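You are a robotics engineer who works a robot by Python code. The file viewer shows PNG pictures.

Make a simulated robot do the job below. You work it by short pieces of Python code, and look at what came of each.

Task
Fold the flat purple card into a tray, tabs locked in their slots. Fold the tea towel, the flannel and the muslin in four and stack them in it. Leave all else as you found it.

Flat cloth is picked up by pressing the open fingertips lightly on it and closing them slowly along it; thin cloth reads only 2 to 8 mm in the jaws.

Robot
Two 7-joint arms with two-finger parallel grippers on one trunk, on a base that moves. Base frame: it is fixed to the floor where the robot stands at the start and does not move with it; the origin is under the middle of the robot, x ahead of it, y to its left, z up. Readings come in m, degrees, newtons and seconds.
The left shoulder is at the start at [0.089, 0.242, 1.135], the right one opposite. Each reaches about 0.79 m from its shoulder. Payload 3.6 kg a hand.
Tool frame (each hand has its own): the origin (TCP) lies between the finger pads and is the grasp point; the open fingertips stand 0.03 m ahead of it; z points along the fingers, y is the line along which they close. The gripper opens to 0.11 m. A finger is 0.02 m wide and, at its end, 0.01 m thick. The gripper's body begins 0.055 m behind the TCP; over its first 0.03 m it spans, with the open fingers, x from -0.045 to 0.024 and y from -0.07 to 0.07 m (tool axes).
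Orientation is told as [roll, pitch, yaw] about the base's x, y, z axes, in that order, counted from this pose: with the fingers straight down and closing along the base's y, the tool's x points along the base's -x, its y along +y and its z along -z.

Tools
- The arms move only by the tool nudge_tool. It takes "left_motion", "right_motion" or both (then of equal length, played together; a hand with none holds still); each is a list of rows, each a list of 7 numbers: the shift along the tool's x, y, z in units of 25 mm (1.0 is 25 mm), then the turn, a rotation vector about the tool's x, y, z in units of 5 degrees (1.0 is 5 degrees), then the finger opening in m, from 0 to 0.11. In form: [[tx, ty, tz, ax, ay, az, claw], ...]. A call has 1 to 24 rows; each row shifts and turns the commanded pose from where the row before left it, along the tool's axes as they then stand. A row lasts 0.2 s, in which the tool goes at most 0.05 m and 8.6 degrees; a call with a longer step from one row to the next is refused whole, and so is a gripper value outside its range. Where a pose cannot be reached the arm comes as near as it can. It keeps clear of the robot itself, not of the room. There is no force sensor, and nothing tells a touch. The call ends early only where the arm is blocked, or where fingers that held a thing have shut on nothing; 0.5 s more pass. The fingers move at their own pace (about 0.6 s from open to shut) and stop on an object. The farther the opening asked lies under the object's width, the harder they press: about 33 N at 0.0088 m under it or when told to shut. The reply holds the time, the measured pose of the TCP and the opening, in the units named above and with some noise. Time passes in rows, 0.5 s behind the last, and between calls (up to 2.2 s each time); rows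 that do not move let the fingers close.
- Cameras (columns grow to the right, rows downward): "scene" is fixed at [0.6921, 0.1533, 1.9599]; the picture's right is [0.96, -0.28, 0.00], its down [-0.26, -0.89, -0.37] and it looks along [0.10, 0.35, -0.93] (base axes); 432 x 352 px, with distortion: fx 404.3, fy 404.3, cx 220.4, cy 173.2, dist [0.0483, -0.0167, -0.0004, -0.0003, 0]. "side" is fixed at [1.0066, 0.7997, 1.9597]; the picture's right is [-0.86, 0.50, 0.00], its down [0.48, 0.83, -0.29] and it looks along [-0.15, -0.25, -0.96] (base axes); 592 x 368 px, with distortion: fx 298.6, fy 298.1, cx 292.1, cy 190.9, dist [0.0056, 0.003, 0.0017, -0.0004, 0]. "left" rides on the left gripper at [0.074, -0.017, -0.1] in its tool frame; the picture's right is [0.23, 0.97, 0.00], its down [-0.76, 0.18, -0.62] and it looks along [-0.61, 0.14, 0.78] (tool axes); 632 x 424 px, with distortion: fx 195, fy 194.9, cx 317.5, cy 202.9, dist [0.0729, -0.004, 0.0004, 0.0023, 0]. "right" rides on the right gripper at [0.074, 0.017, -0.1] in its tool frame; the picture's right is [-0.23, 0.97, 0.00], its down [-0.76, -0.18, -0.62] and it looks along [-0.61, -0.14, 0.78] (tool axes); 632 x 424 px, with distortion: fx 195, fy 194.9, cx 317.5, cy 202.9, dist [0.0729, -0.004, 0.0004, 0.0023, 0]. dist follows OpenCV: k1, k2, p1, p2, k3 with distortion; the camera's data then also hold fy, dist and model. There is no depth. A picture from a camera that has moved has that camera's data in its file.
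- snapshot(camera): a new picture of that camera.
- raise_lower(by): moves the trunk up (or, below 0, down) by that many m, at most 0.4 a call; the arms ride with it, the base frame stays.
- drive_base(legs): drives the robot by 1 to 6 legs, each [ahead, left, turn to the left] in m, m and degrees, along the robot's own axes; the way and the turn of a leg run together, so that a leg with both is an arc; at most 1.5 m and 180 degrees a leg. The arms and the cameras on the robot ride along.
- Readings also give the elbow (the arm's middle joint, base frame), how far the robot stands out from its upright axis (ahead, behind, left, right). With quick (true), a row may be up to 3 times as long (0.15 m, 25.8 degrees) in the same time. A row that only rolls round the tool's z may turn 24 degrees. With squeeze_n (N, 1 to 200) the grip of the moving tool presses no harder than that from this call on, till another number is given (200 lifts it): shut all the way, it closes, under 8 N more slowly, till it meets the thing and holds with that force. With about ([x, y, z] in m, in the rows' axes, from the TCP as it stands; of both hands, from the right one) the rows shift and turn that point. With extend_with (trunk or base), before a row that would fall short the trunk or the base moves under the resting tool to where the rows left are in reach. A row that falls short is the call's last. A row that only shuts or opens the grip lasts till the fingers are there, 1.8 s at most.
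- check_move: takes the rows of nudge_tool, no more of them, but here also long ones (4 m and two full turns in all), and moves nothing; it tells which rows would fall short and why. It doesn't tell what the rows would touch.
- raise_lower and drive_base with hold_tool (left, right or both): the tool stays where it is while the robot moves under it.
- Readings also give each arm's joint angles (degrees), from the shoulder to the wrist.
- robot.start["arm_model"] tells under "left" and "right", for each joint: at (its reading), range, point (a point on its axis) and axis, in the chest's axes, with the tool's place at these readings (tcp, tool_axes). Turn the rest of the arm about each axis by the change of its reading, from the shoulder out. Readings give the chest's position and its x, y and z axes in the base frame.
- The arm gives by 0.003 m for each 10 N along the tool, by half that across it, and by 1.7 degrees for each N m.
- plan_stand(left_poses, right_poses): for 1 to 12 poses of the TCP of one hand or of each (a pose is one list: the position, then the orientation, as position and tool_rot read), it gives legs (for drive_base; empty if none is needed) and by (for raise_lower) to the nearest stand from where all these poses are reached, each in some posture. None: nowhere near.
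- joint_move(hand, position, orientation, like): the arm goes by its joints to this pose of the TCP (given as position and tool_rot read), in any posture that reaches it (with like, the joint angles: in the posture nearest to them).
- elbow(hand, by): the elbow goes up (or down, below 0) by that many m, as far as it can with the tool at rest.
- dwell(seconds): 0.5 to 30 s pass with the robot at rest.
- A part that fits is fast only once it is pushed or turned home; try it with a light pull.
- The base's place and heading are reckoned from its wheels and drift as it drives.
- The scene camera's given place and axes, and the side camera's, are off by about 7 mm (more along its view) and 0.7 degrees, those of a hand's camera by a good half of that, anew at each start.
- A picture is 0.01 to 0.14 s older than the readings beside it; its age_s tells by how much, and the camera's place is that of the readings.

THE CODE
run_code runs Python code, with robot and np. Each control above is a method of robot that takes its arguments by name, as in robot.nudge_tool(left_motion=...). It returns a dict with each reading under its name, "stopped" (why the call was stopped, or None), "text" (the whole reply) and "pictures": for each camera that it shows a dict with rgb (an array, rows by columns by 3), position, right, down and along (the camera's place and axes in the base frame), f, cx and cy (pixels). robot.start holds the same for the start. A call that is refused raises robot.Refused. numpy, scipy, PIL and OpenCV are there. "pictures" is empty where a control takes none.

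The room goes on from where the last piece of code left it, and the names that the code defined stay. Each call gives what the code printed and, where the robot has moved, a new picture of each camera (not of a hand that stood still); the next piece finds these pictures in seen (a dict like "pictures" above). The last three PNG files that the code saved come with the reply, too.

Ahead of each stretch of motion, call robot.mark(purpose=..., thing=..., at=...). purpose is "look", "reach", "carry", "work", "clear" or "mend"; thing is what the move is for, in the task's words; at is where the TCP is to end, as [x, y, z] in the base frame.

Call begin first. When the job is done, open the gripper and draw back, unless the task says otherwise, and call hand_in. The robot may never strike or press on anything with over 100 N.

Request:
begin()

```text
The code runs in /workdir/runs/start0.
time_s: 0.0
left_position: [0.2776, 0.3836, 1.0326]
left_tool_rot: [-0.2, -0.2, -0.3]
left_gripper_width: 0.1101
left_joint angles: [32.9, 139.1, -25.7, 142.1, 143.6, -69.2, 40.2]
left_elbow: [0.0301, 0.4559, 1.3559]
right_position: [0.3438, 0.0653, 0.9278]
right_tool_rot: [0.1, 0.4, -0.2]
right_gripper_width: 0.1101
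right_joint angles: [104.7, 0.8, -96.0, 108.3, 122.6, -100.0, 138.2]
right_elbow: [0.401, -0.217, 1.151]
trunk travel left (down, up): [-0.252, 0.511]
robot x, y, heading: [-0.0016, 0.0012, 0.1]
stands out: [0.46, 0.27, 0.53, 0.3]
chest position: [0.0703, 0.0003, 1.1386]
chest axes: [[0.9809, 0.0, -0.1944], [0.0, 1.0, -0.0002], [0.1944, 0.0002, 0.9809]]
at 0 s; pictures: scene, right, left, side
```

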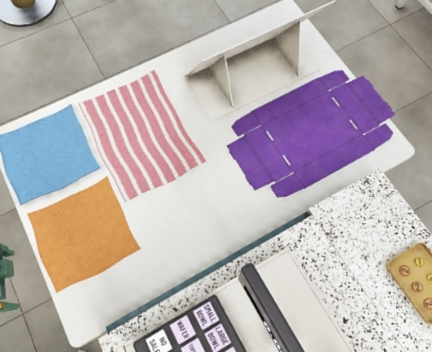

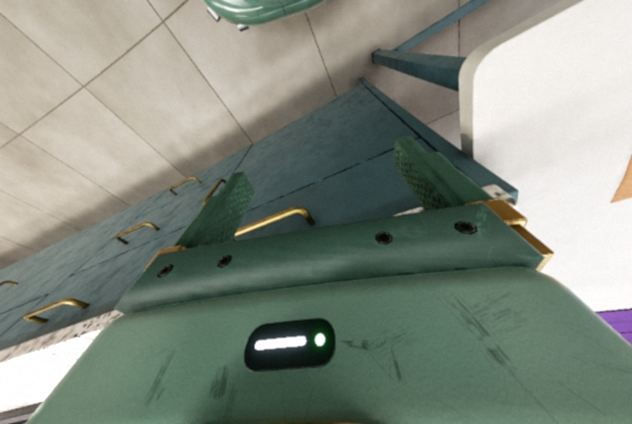

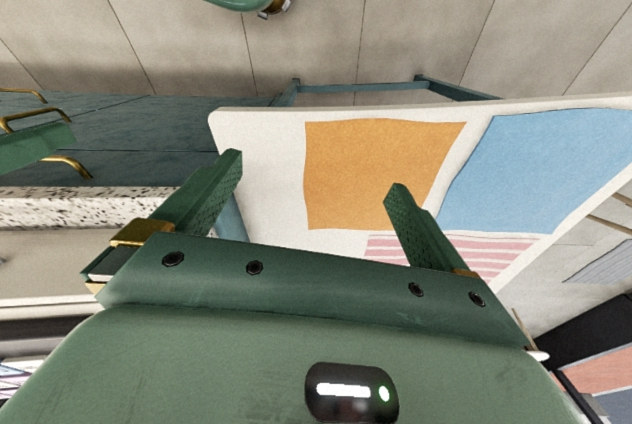

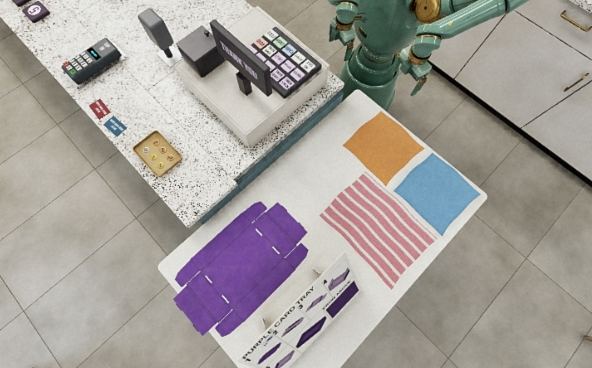

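```python
from PIL import Image
import cv2, json
st=robot.start
print(st.keys())
for k,p in st['pictures'].items():
    print(k,{a:(b if a!='rgb' else b.shape) for a,b in p.items()})
print(st['arm_model'])
def big(p,name,s=3,box=None):
    im=Image.fromarray(p['rgb'] if isinstance(p,dict) else p)
    if box: im=im.crop(box)
    im=im.resize((int(im.width*s),int(im.height*s)),Image.LANCZOS); im.save(name)
big(st['pictures']['scene'],'scene.png',3)
big(st['pictures']['side'],'side.png',2.5)
big(st['pictures']['side'],'side2.png',6,(150,180,380,368))
```

```text
dict_keys(['stopped', 'text', 'time_s', 'left_position', 'left_tool_rot', 'left_gripper_width', 'left_joint angles', 'left_elbow', 'right_position', 'right_tool_rot', 'right_gripper_width', 'right_joint angles', 'right_elbow', 'trunk travel left (down, up)', 'robot x, y, heading', 'stands out', 'chest position', 'chest axes', 'pictures', 'arm_model'])
scene {'position': array([0.6921, 0.1533, 1.9599]), 'right': array([ 0.9611, -0.2763,  0.    ]), 'down': array([-0.2568, -0.8933, -0.3689]), 'along': array([ 0.1019,  0.3545, -0.9295]), 'f': 404.3, 'cx': 220.4, 'cy': 173.2, 'fy': 404.3, 'dist': array([ 0.0483, -0.0167, -0.0004, -0.0003,  0.    ]), 'model': 'radial', 'age_s': 0.024, 'rgb': (352, 432, 3)}
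right {'position': array([0.2707, 0.0827, 1.0284]), 'right': array([ 2.315e-01,  9.729e-01, -4.000e-04]), 'down': array([ 0.765 , -0.1818,  0.6179]), 'along': array([ 0.601 , -0.1433, -0.7863]), 'f': 195.0, 'cx': 317.5, 'cy': 202.9, 'fy': 194.9, 'dist': array([ 0.0729, -0.004 ,  0.0004,  0.0023,  0.    ]), 'model': 'radial', 'age_s': 0.044, 'rgb': (424, 632, 3)}
left {'position': array([0.205 , 0.3674, 1.132 ]), 'right': array([-0.2203,  0.9755, -0.0041]), 'down': array([0.7611, 0.1745, 0.6248]), 'along': array([ 0.6101,  0.1345, -0.7809]), 'f': 195.0, 'cx': 317.5, 'cy': 202.9, 'fy': 194.9, 'dist': array([ 0.0729, -0.004 ,  0.0004,  0.0023,  0.    ]), 'model': 'radial', 'age_s': 0.024, 'rgb': (424, 632, 3)}
side {'position': array([1.0066, 0.7997, 1.9597]), 'right': array([-0.8643,  0.503 ,  0.    ]), 'down': array([ 0.4816,  0.8276, -0.2885]), 'along': array([-0.1451, -0.2493, -0.9575]), 'f': 298.6, 'cx': 292.1, 'cy': 190.9, 'fy': 298.1, 'dist': array([ 0.0056,  0.003 ,  0.0017, -0.0004,  0.    ]), 'model': 'radial', 'age_s': 0.046, 'rgb': (368, 592, 3)}
{'left': {'at': [32.89, 139.1, -25.74, 142.13, 143.6, -69.23, 40.18], 'range': [[-66.0, 170.0], [-23.0, 147.0], [-147.0, 147.0], [2.0, 144.0], [-164.0, 164.0], [-164.0, 164.0], [-172.0, 172.0]], 'point': [[0.0194, 0.1735, 0.0002], [0.0194, 0.2415, 0.0002], [-0.019, 0.3028, 0.0596], [-0.0822, 0.4553, 0.2056], [0.0128, 0.4455, 0.1907], [0.1858, 0.3838, 0.1228], [0.1967, 0.3836, 0.0689]], 'axis': [[0.0, -1.0, -0.0002], [0.8395, -0.0001, 0.5434], [0.4108, -0.6546, -0.6347], [-0.044, 0.681, -0.7309], [-0.8833, 0.3153, 0.347], [-0.651, -0.6566, 0.3809], [-0.198, 0.0033, 0.9802]], 'slides': [False, False, False, False, False, False, False], 'tcp': [0.2235, 0.3831, -0.0635], 'tool_axes': [[-0.9802, 0.0059, -0.198], [0.0065, 1.0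, -0.002], [0.198, -0.0033, -0.9802]]}, 'right': {'at': [104.68, 0.81, -95.96, 108.28, 122.59, -100.01, 138.17], 'range': [[-66.0, 170.0], [-23.0, 147.0], [-147.0, 147.0], [2.0, 144.0], [-164.0, 164.0], [-164.0, 164.0], [-172.0, 172.0]], 'point': [[0.0195, -0.1739, 0.0002], [0.0195, -0.2419, 0.0001], [0.11, -0.2433, 0.0239], [0.3224, -0.2173, 0.0765], [0.325, -0.1212, 0.0669], [0.273, 0.0646, 0.0333], [0.2834, 0.0647, -0.0207]], 'axis': [[0.0, -1.0, -0.0002], [0.2539, 0.0002, -0.9672], [0.9671, -0.0141, 0.2539], [-0.2511, 0.1036, 0.9624], [-0.2656, 0.9487, -0.1714], [0.6634, 0.6441, -0.3809], [0.1886, 0.0016, -0.9821]], 'slides': [False, False, False, False, False, False, False], 'tcp': [0.3089, 0.0649, -0.1533], 'tool_axes': [[-0.9821, 0.0034, -0.1886], [0.003, 1.0, 0.0022], [0.1886, 0.0016, -0.9821]]}}
at 0 s; pictures: scene.png, side.png, side2.png
```

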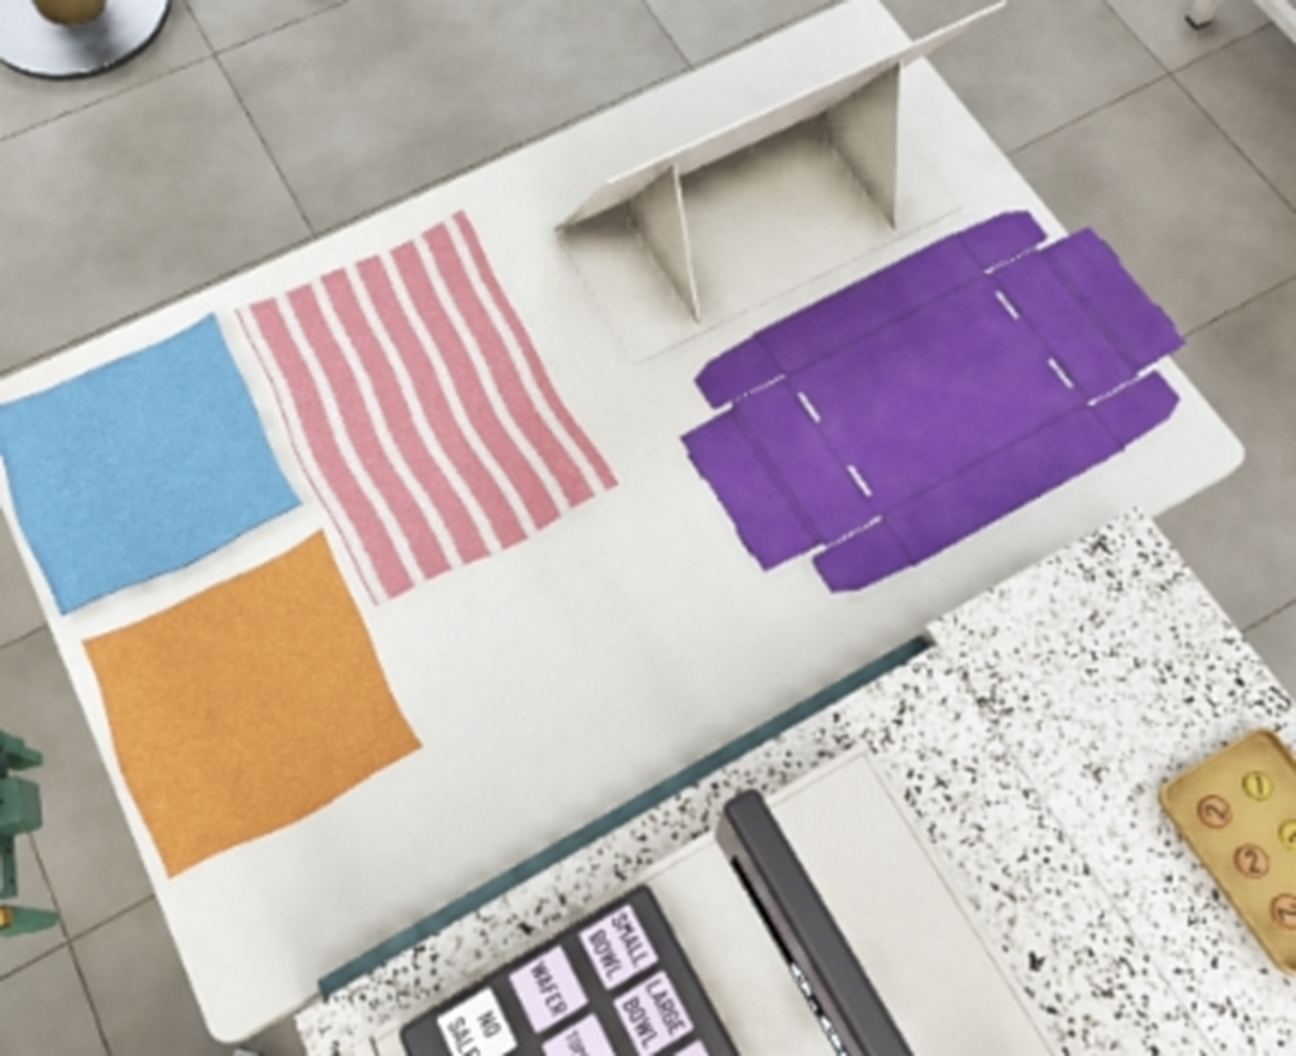

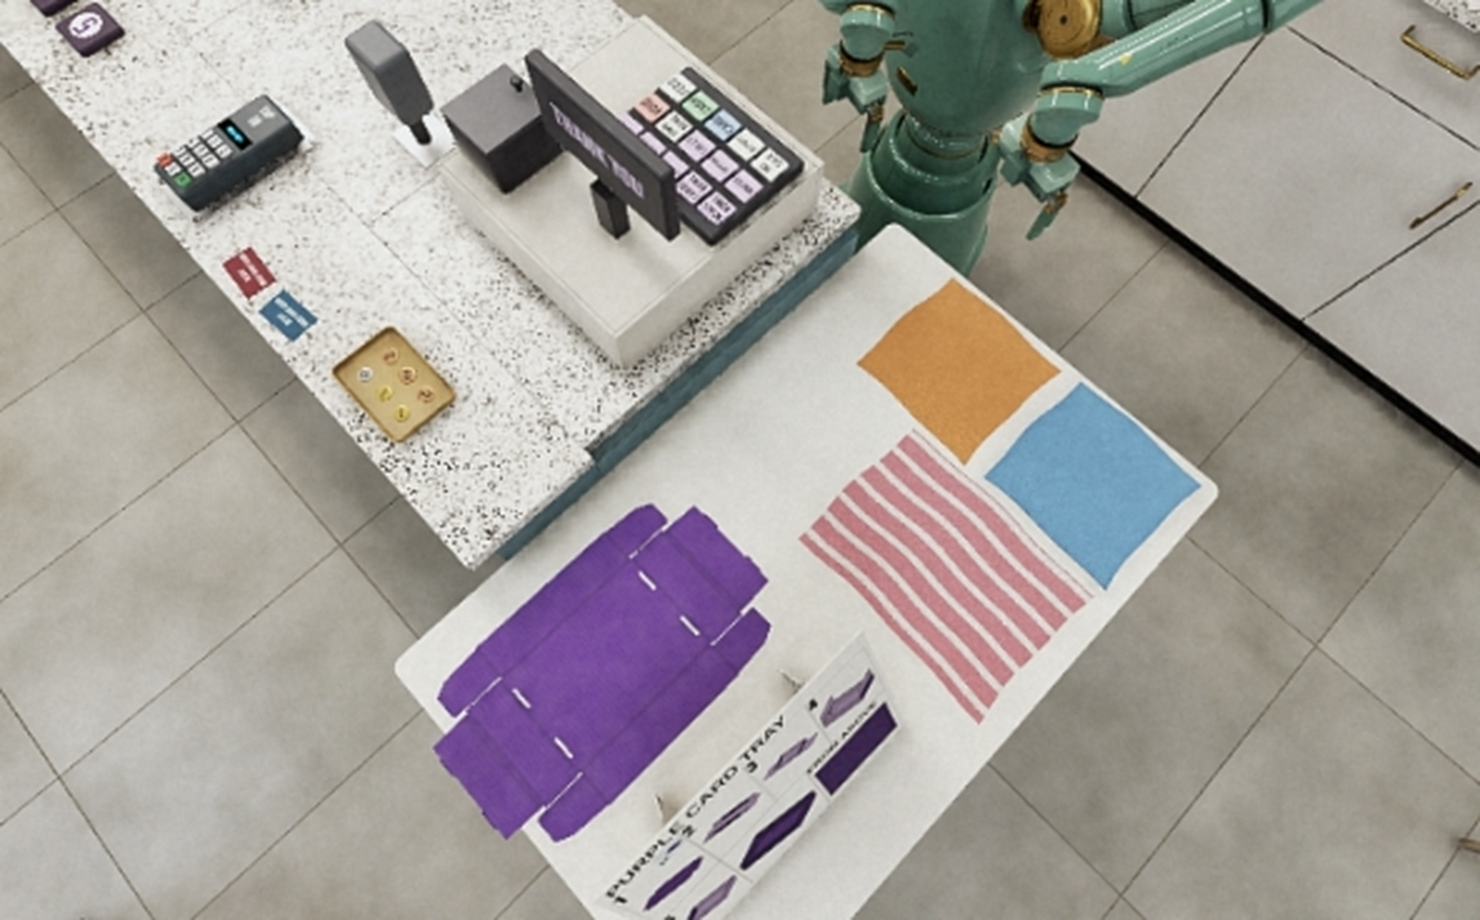

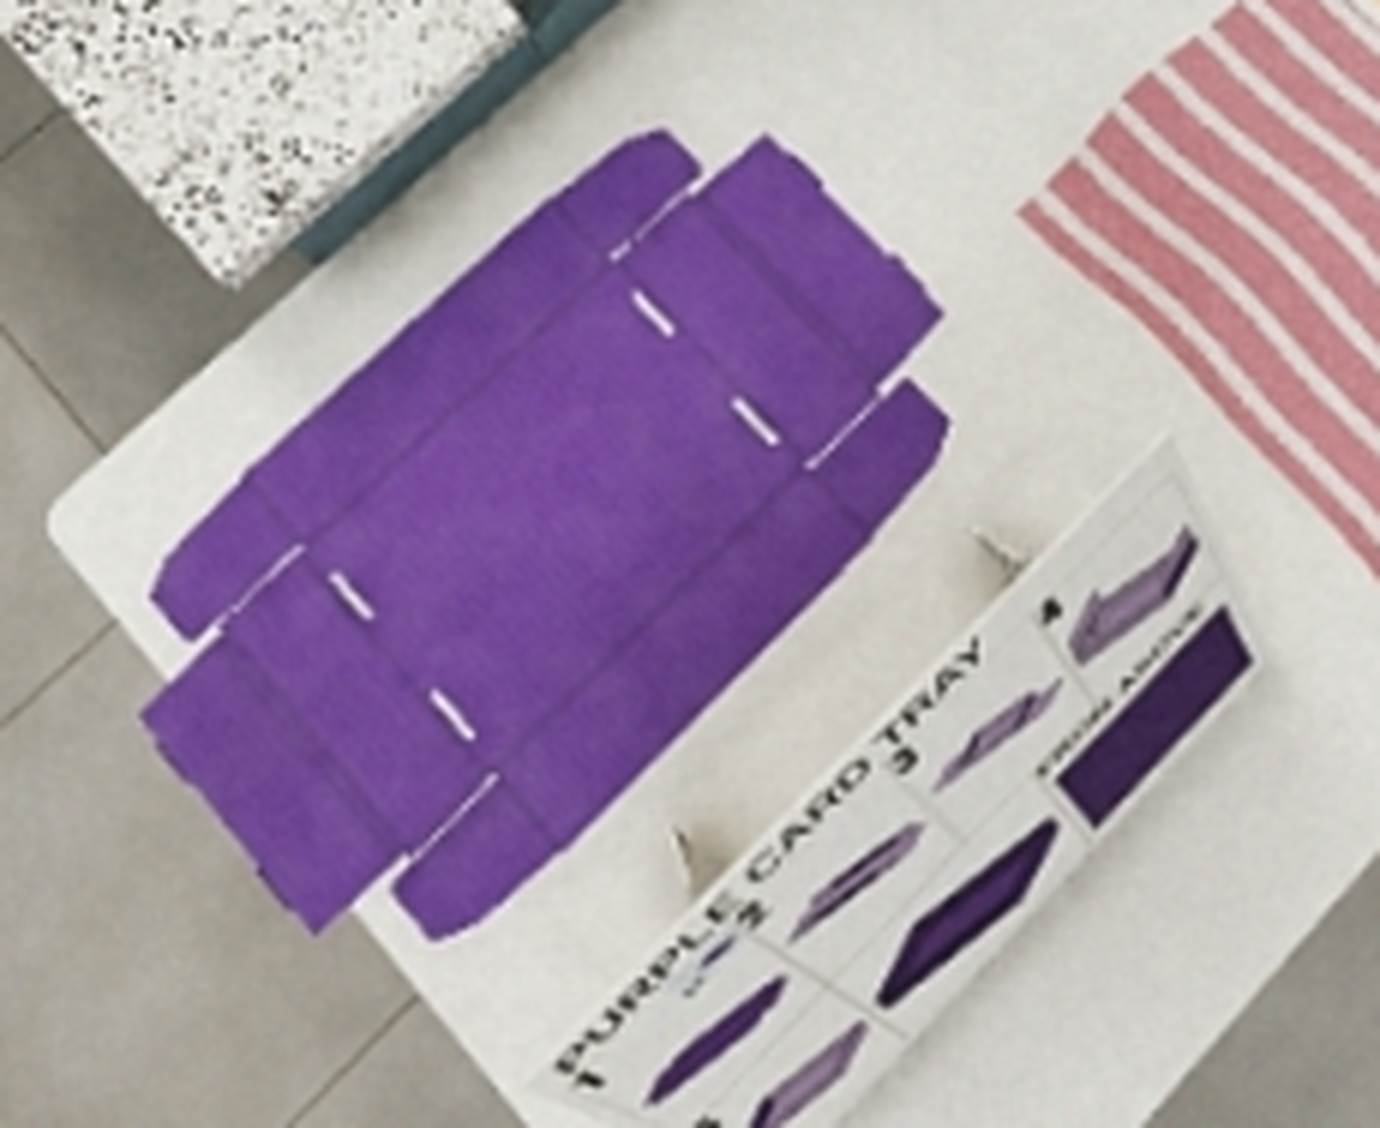

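```python
import time
def K(p): return np.array([[p['f'],0,p['cx']],[0,p.get('fy',p['f']),p['cy']],[0,0,1.]])
def Rm(p): return np.array([p['right'],p['down'],p['along']])
def ray(p,uv):
    x=cv2.undistortPoints(np.array([[uv]],float),K(p),np.array(p['dist'],float))[0,0]
    d=Rm(p).T@np.array([x[0],x[1],1.]); return np.array(p['position'],float),d/np.linalg.norm(d)
def onz(p,uv,z):
    o,d=ray(p,uv); return o+d*(z-o[2])/d[2]
def proj(p,X):
    X=np.atleast_2d(np.array(X,float)); Xc=(X-p['position'])@Rm(p).T
    uv,_=cv2.projectPoints(Xc,np.zeros(3),np.zeros(3),K(p),np.array(p['dist'],float)); return uv[:,0]
def tri(*obs):
    A=np.zeros((3,3));b=np.zeros(3);rs=[ray(p,uv) for p,uv in obs]
    for o,d in rs:
        M=np.eye(3)-np.outer(d,d);A+=M;b+=M@o
    X=np.linalg.solve(A,b)
    return X,[np.linalg.norm(np.cross(X-o,d)) for o,d in rs]
def avg(cam,n=8):
    ims=[]
    for i in range(n):
        r=robot.snapshot(camera=cam); p=r['pictures'][cam]; ims.append(p['rgb'].astype(float))
    p=dict(p); p['rgb']=np.mean(ims,0).round().astype(np.uint8); return p
t=time.time()
S0=avg('scene');D0=avg('side');L0=avg('left',4);R0=avg('right',2)
print(time.time()-t)
f=lambda u,v,s:((u+.5)/s-.5,(v+.5)/s-.5)
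np.set_printoptions(precision=4,suppress=True)
pairs={'or1':((170,877),(955,279)),'or2':((421,745),(858,363)),'or3':((322,528),(967,464)),'or4':((83,639),(1060,371)),
'bl1':((62,614),(1081,382)),'bl2':((301,504),(985,477)),'bl3':((214,314),(1105,590)),
'tt1':((617,485),(799,539)),'tt2':((463,210),(980,722)),
'c1':((766,570),(695,506)),'c2':((681,438),(768,580)),'c3':((1089,227),(506,839)),'c4':((1185,342),(433,748)),
'counter':((1137,507),(471,569)),'sign top':((607,181),(863,632))}
for k,(a,b) in pairs.items():
    print(k,*tri((S0,f(*a,3)),(D0,f(*b,2.5))))
big(L0,'l.png',2)
```

```text
7.054358243942261
or1 [0.2972 0.3804 0.8   ] [np.float64(0.0064272612437479195), np.float64(0.006427261243747947)]
or2 [0.5394 0.4335 0.8078] [np.float64(0.004726988183143284), np.float64(0.004726988183143363)]
or3 [0.4895 0.6739 0.8169] [np.float64(0.004041061116653092), np.float64(0.004041061116653117)]
or4 [0.2553 0.6196 0.8189] [np.float64(0.009042720393659281), np.float64(0.009042720393659392)]
bl1 [0.2365 0.6524 0.8158] [np.float64(0.008006576065319054), np.float64(0.00800657606531913)]
bl2 [0.4744 0.7065 0.8135] [np.float64(0.0053956879205336), np.float64(0.005395687920533507)]
bl3 [0.4257 0.9456 0.8216] [np.float64(0.00589339299610079), np.float64(0.005893392996100892)]
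tt1 [0.7873 0.6417 0.8087] [np.float64(0.0032573599888139388), np.float64(0.0032573599888140225)]
tt2 [0.7076 1.0035 0.826 ] [np.float64(0.0018975152179445463), np.float64(0.0018975152179447968)]
c1 [0.9045 0.5119 0.8088] [np.float64(0.0007858455243760419), np.float64(0.0007858455243761408)]
c2 [0.8643 0.6729 0.8143] [np.float64(0.002313642149001799), np.float64(0.0023136421490018762)]
c3 [1.3701 0.7975 0.8142] [np.float64(0.001820924694423665), np.float64(0.0018209246944240205)]
c4 [1.4118 0.6353 0.8104] [np.float64(0.0021481682340067703), np.float64(0.0021481682340073506)]
counter [1.2397 0.4505 0.8939] [np.float64(0.0035713315693703582), np.float64(0.0035713315693706566)]
sign top [0.8326 0.8095 1.0778] [np.float64(0.002105733679641557), np.float64(0.0021057336796416353)]
at 0 s; pictures: l.png
```

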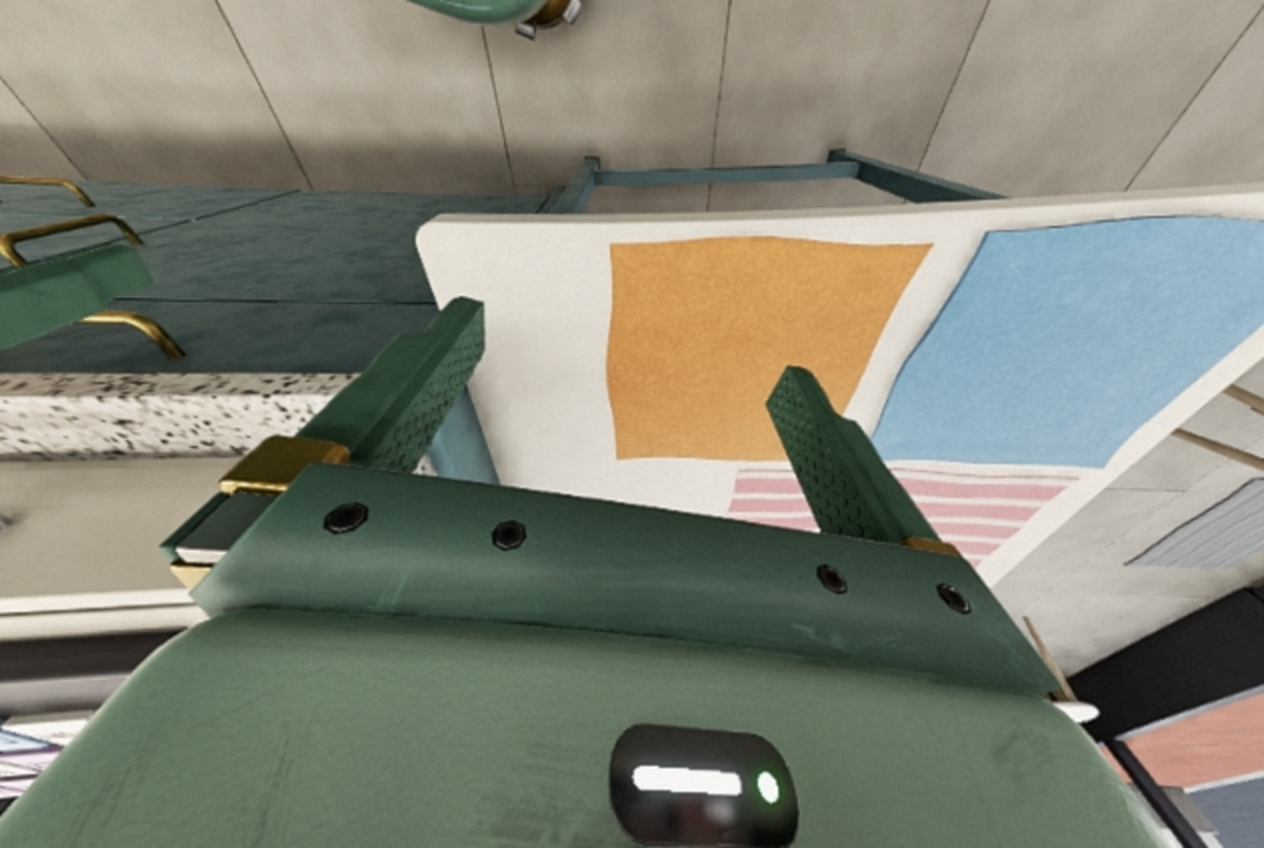

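```python
from PIL import ImageDraw
def ortho(p,z,xr,yr,res,name=None,grid=0.1,O=(0,0),ang=0):
    # picture: x to the right, y up (in a frame O, ang)
    xs=np.arange(xr[0],xr[1],res);ys=np.arange(yr[1],yr[0],-res)
    U,V=np.meshgrid(xs,ys);c,s=np.cos(np.radians(ang)),np.sin(np.radians(ang))
    P=np.stack([O[0]+c*U-s*V,O[1]+s*U+c*V,np.full_like(U,z)],-1).reshape(-1,3)
    Xc=(P-p['position'])@Rm(p).T
    x=Xc[:,0]/Xc[:,2];y=Xc[:,1]/Xc[:,2];k1,k2,p1,p2,k3=p['dist'];r2=x*x+y*y
    q=1+k1*r2+k2*r2**2+k3*r2**3
    xd=x*q+2*p1*x*y+p2*(r2+2*x*x);yd=y*q+p1*(r2+2*y*y)+2*p2*x*y
    u=p['f']*xd+p['cx'];v=p['fy']*yd+p['cy'];bad=(Xc[:,2]<=0.01)|(r2>5);u[bad]=-10
    im=cv2.remap(p['rgb'],u.reshape(U.shape).astype(np.float32),v.reshape(U.shape).astype(np.float32),cv2.INTER_CUBIC)
    I=Image.fromarray(im)
    if grid:
        d=ImageDraw.Draw(I,'RGBA')
        for g in np.arange(np.ceil(xr[0]/grid)*grid,xr[1],grid):
            a=(g-xr[0])/res;d.line([(a,0),(a,I.height)],fill=(0,255,0,70));d.text((a+2,2),'%.2f'%g,fill=(255,0,0,255))
        for g in np.arange(np.ceil(yr[0]/grid)*grid,yr[1],grid):
            a=(yr[1]-g)/res;d.line([(0,a),(I.width,a)],fill=(0,255,0,70));d.text((2,a+2),'%.2f'%g,fill=(255,0,0,255))
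    if name:I.save(name)
    return I
ortho(S0,0.812,(0.1,1.6),(0.1,1.3),0.0012,'a.png')
ortho(D0,0.812,(0.1,1.6),(0.1,1.3),0.0012,'b.png')
ortho(D0,0.0,(-1.8,3.0),(-1.8,2.4),0.004,'c.png',0.5)
```

```text
at 0 s; pictures: a.png, b.png, c.png
```

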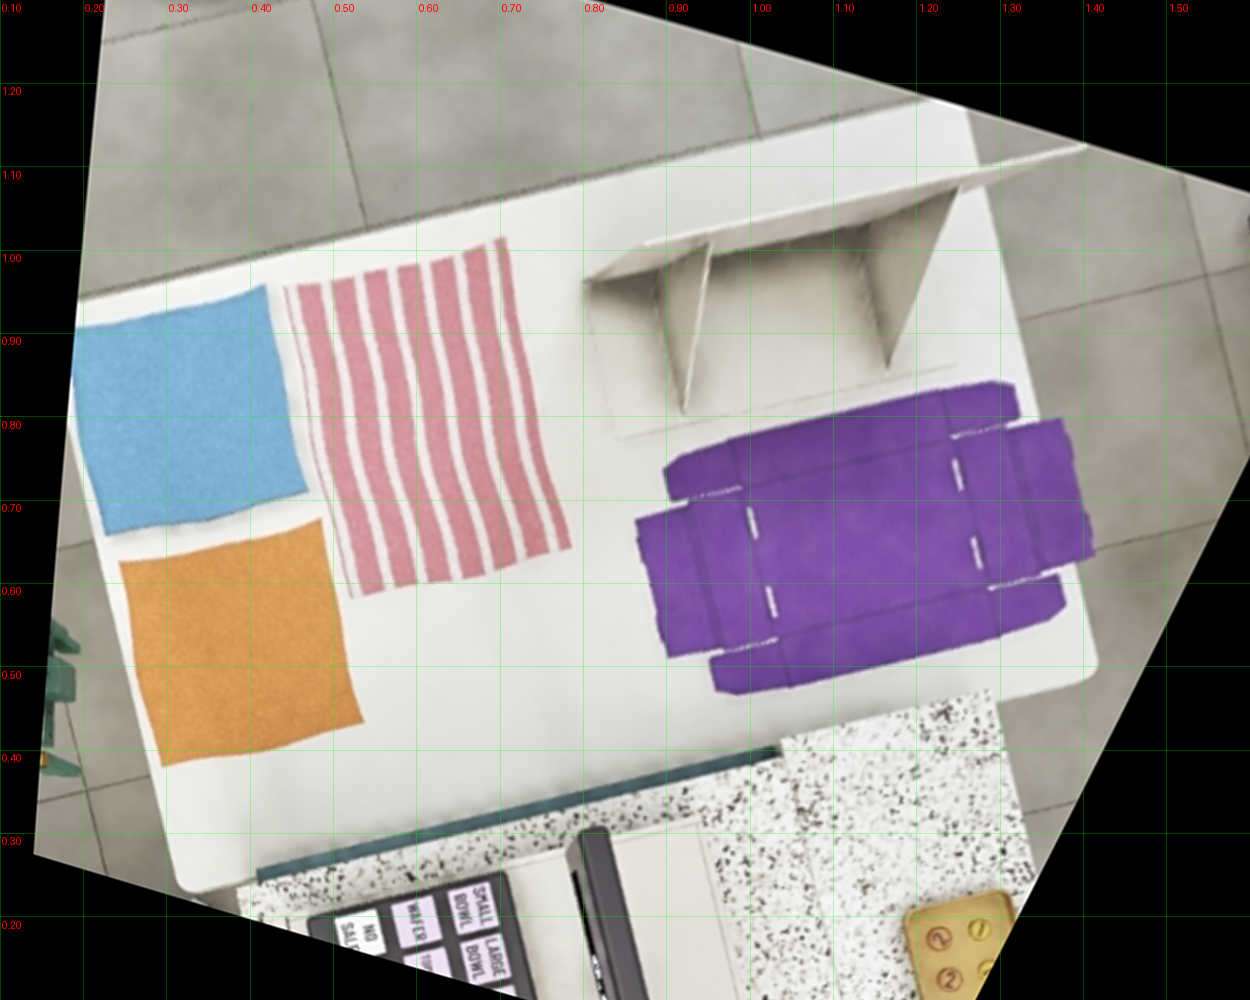

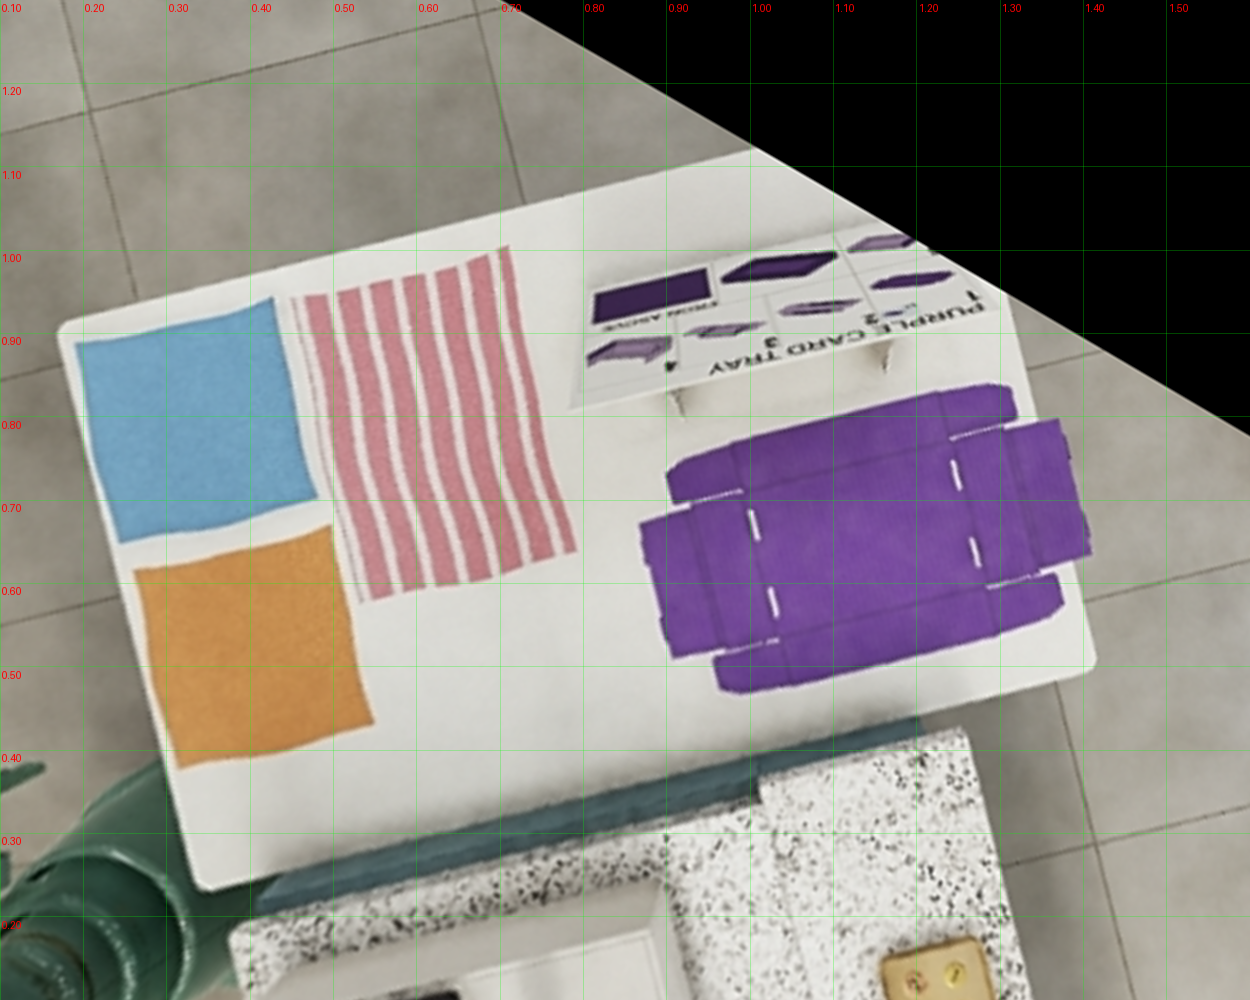

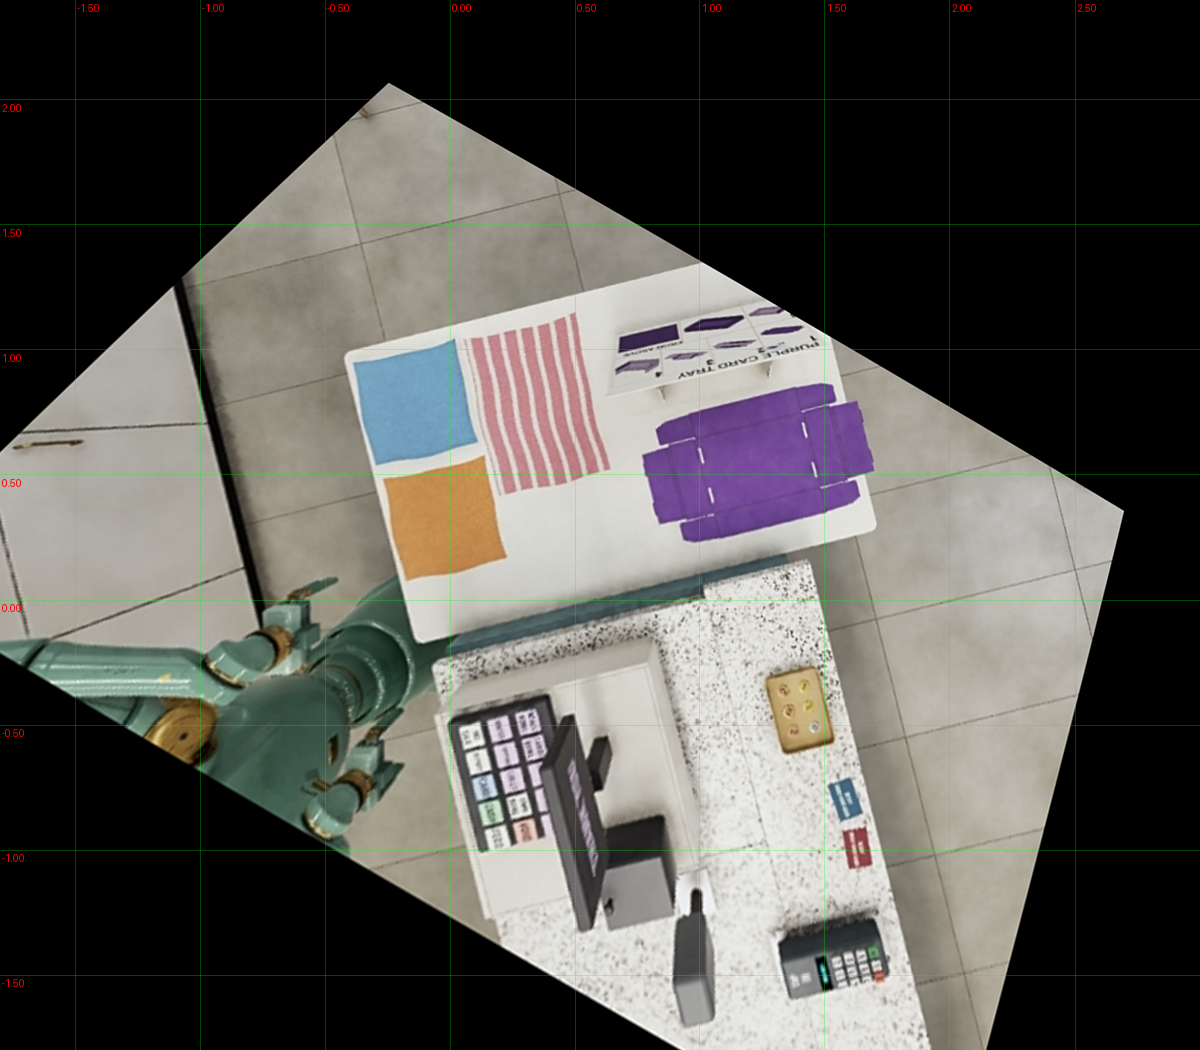

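```python
TO=np.array([0.325,0.229]);TA=13.5
a=ortho(S0,0.0,(-1.5,2.8),(-0.8,2.6),0.004,None,0.25,TO,TA)
b=ortho(D0,0.0,(-1.5,2.8),(-0.8,2.6),0.004,None,0.25,TO,TA)
A=np.array(a);B=np.array(b);m=A.astype(int).sum(-1)<90
A[m]=B[m];Image.fromarray(A).save('a.png')
ortho(L0,0.0,(-1.5,4),(-0.8,4),0.005,'b.png',0.5,TO,TA)
src=np.float32([[1170/6+150,435/6+180],[1262/6+150,668/6+180],[530/6+150,1085/6+180]])
dst=np.float32([[1200,60],[1200,760],[60,60]])
M=cv2.getAffineTransform(src,dst)
Image.fromarray(cv2.warpAffine(D0['rgb'],M,(1300,850),flags=cv2.INTER_LANCZOS4)).save('c.png')
```

```text
at 0 s; pictures: a.png, b.png, c.png
```

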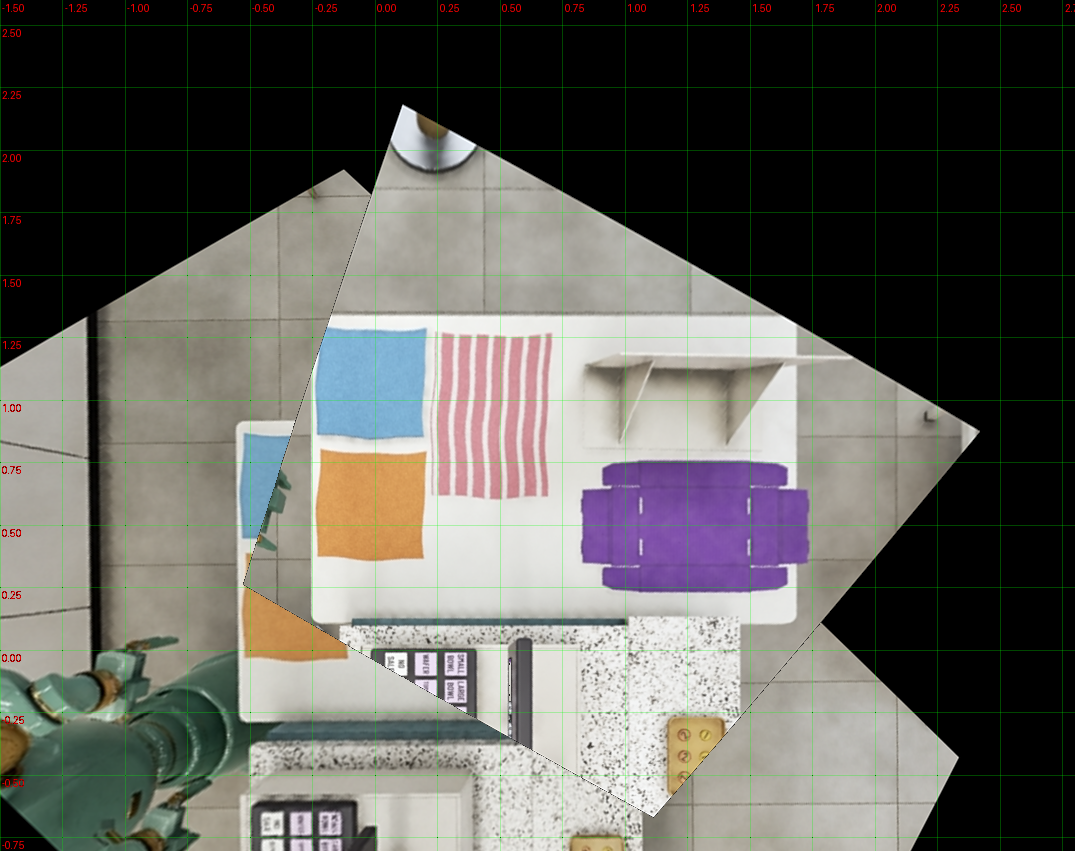

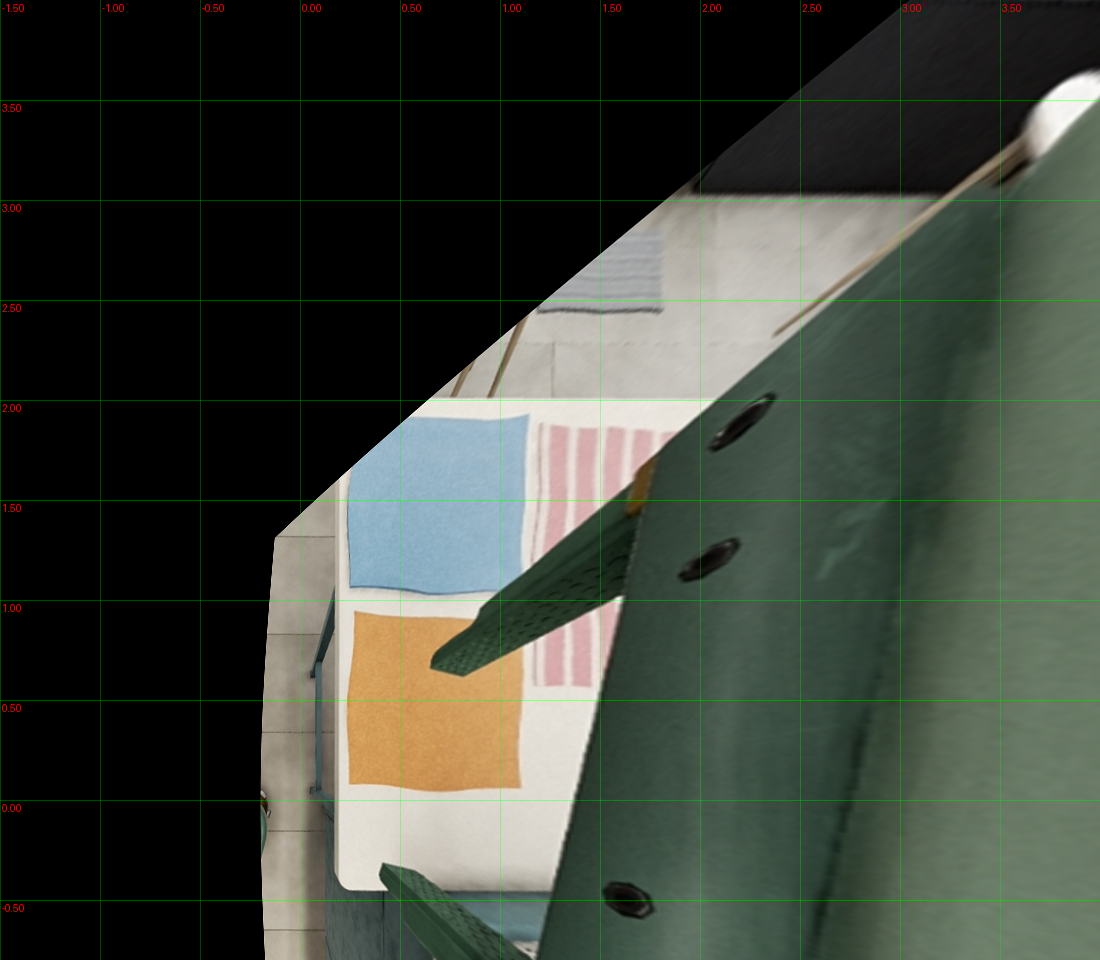

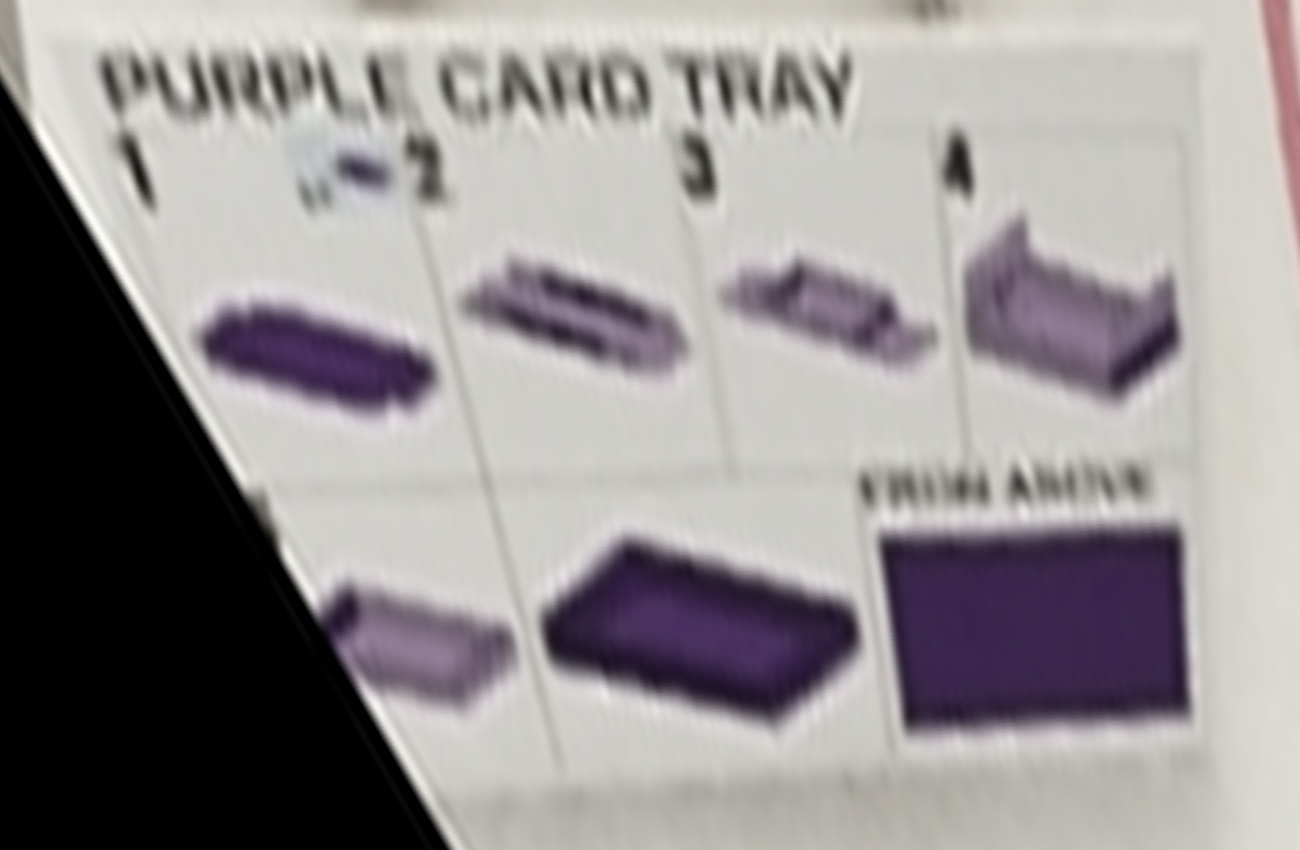

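```python
def enh(I,lo=1,hi=99):
    a=np.array(I).astype(float);l,h=np.percentile(a,[lo,hi]);return Image.fromarray(np.clip((a-l)/(h-l)*255,0,255).astype(np.uint8))
ortho(S0,0.812,(0.55,1.22),(-0.02,0.46),0.0005,'a.png',0.05,TO,TA)
ortho(D0,0.812,(0.55,1.22),(-0.02,0.46),0.0005,'b.png',0.05,TO,TA)
ortho(S0,0.812,(-0.05,0.65),(0.05,0.75),0.0006,'c.png',0.05,TO,TA)
help(robot.nudge_tool);print([m for m in dir(robot) if not m.startswith('_')])
```

```text
Help on function call in module __main__:

call(**given)

['Refused', 'start']
at 0 s; pictures: a.png, b.png, c.png
```

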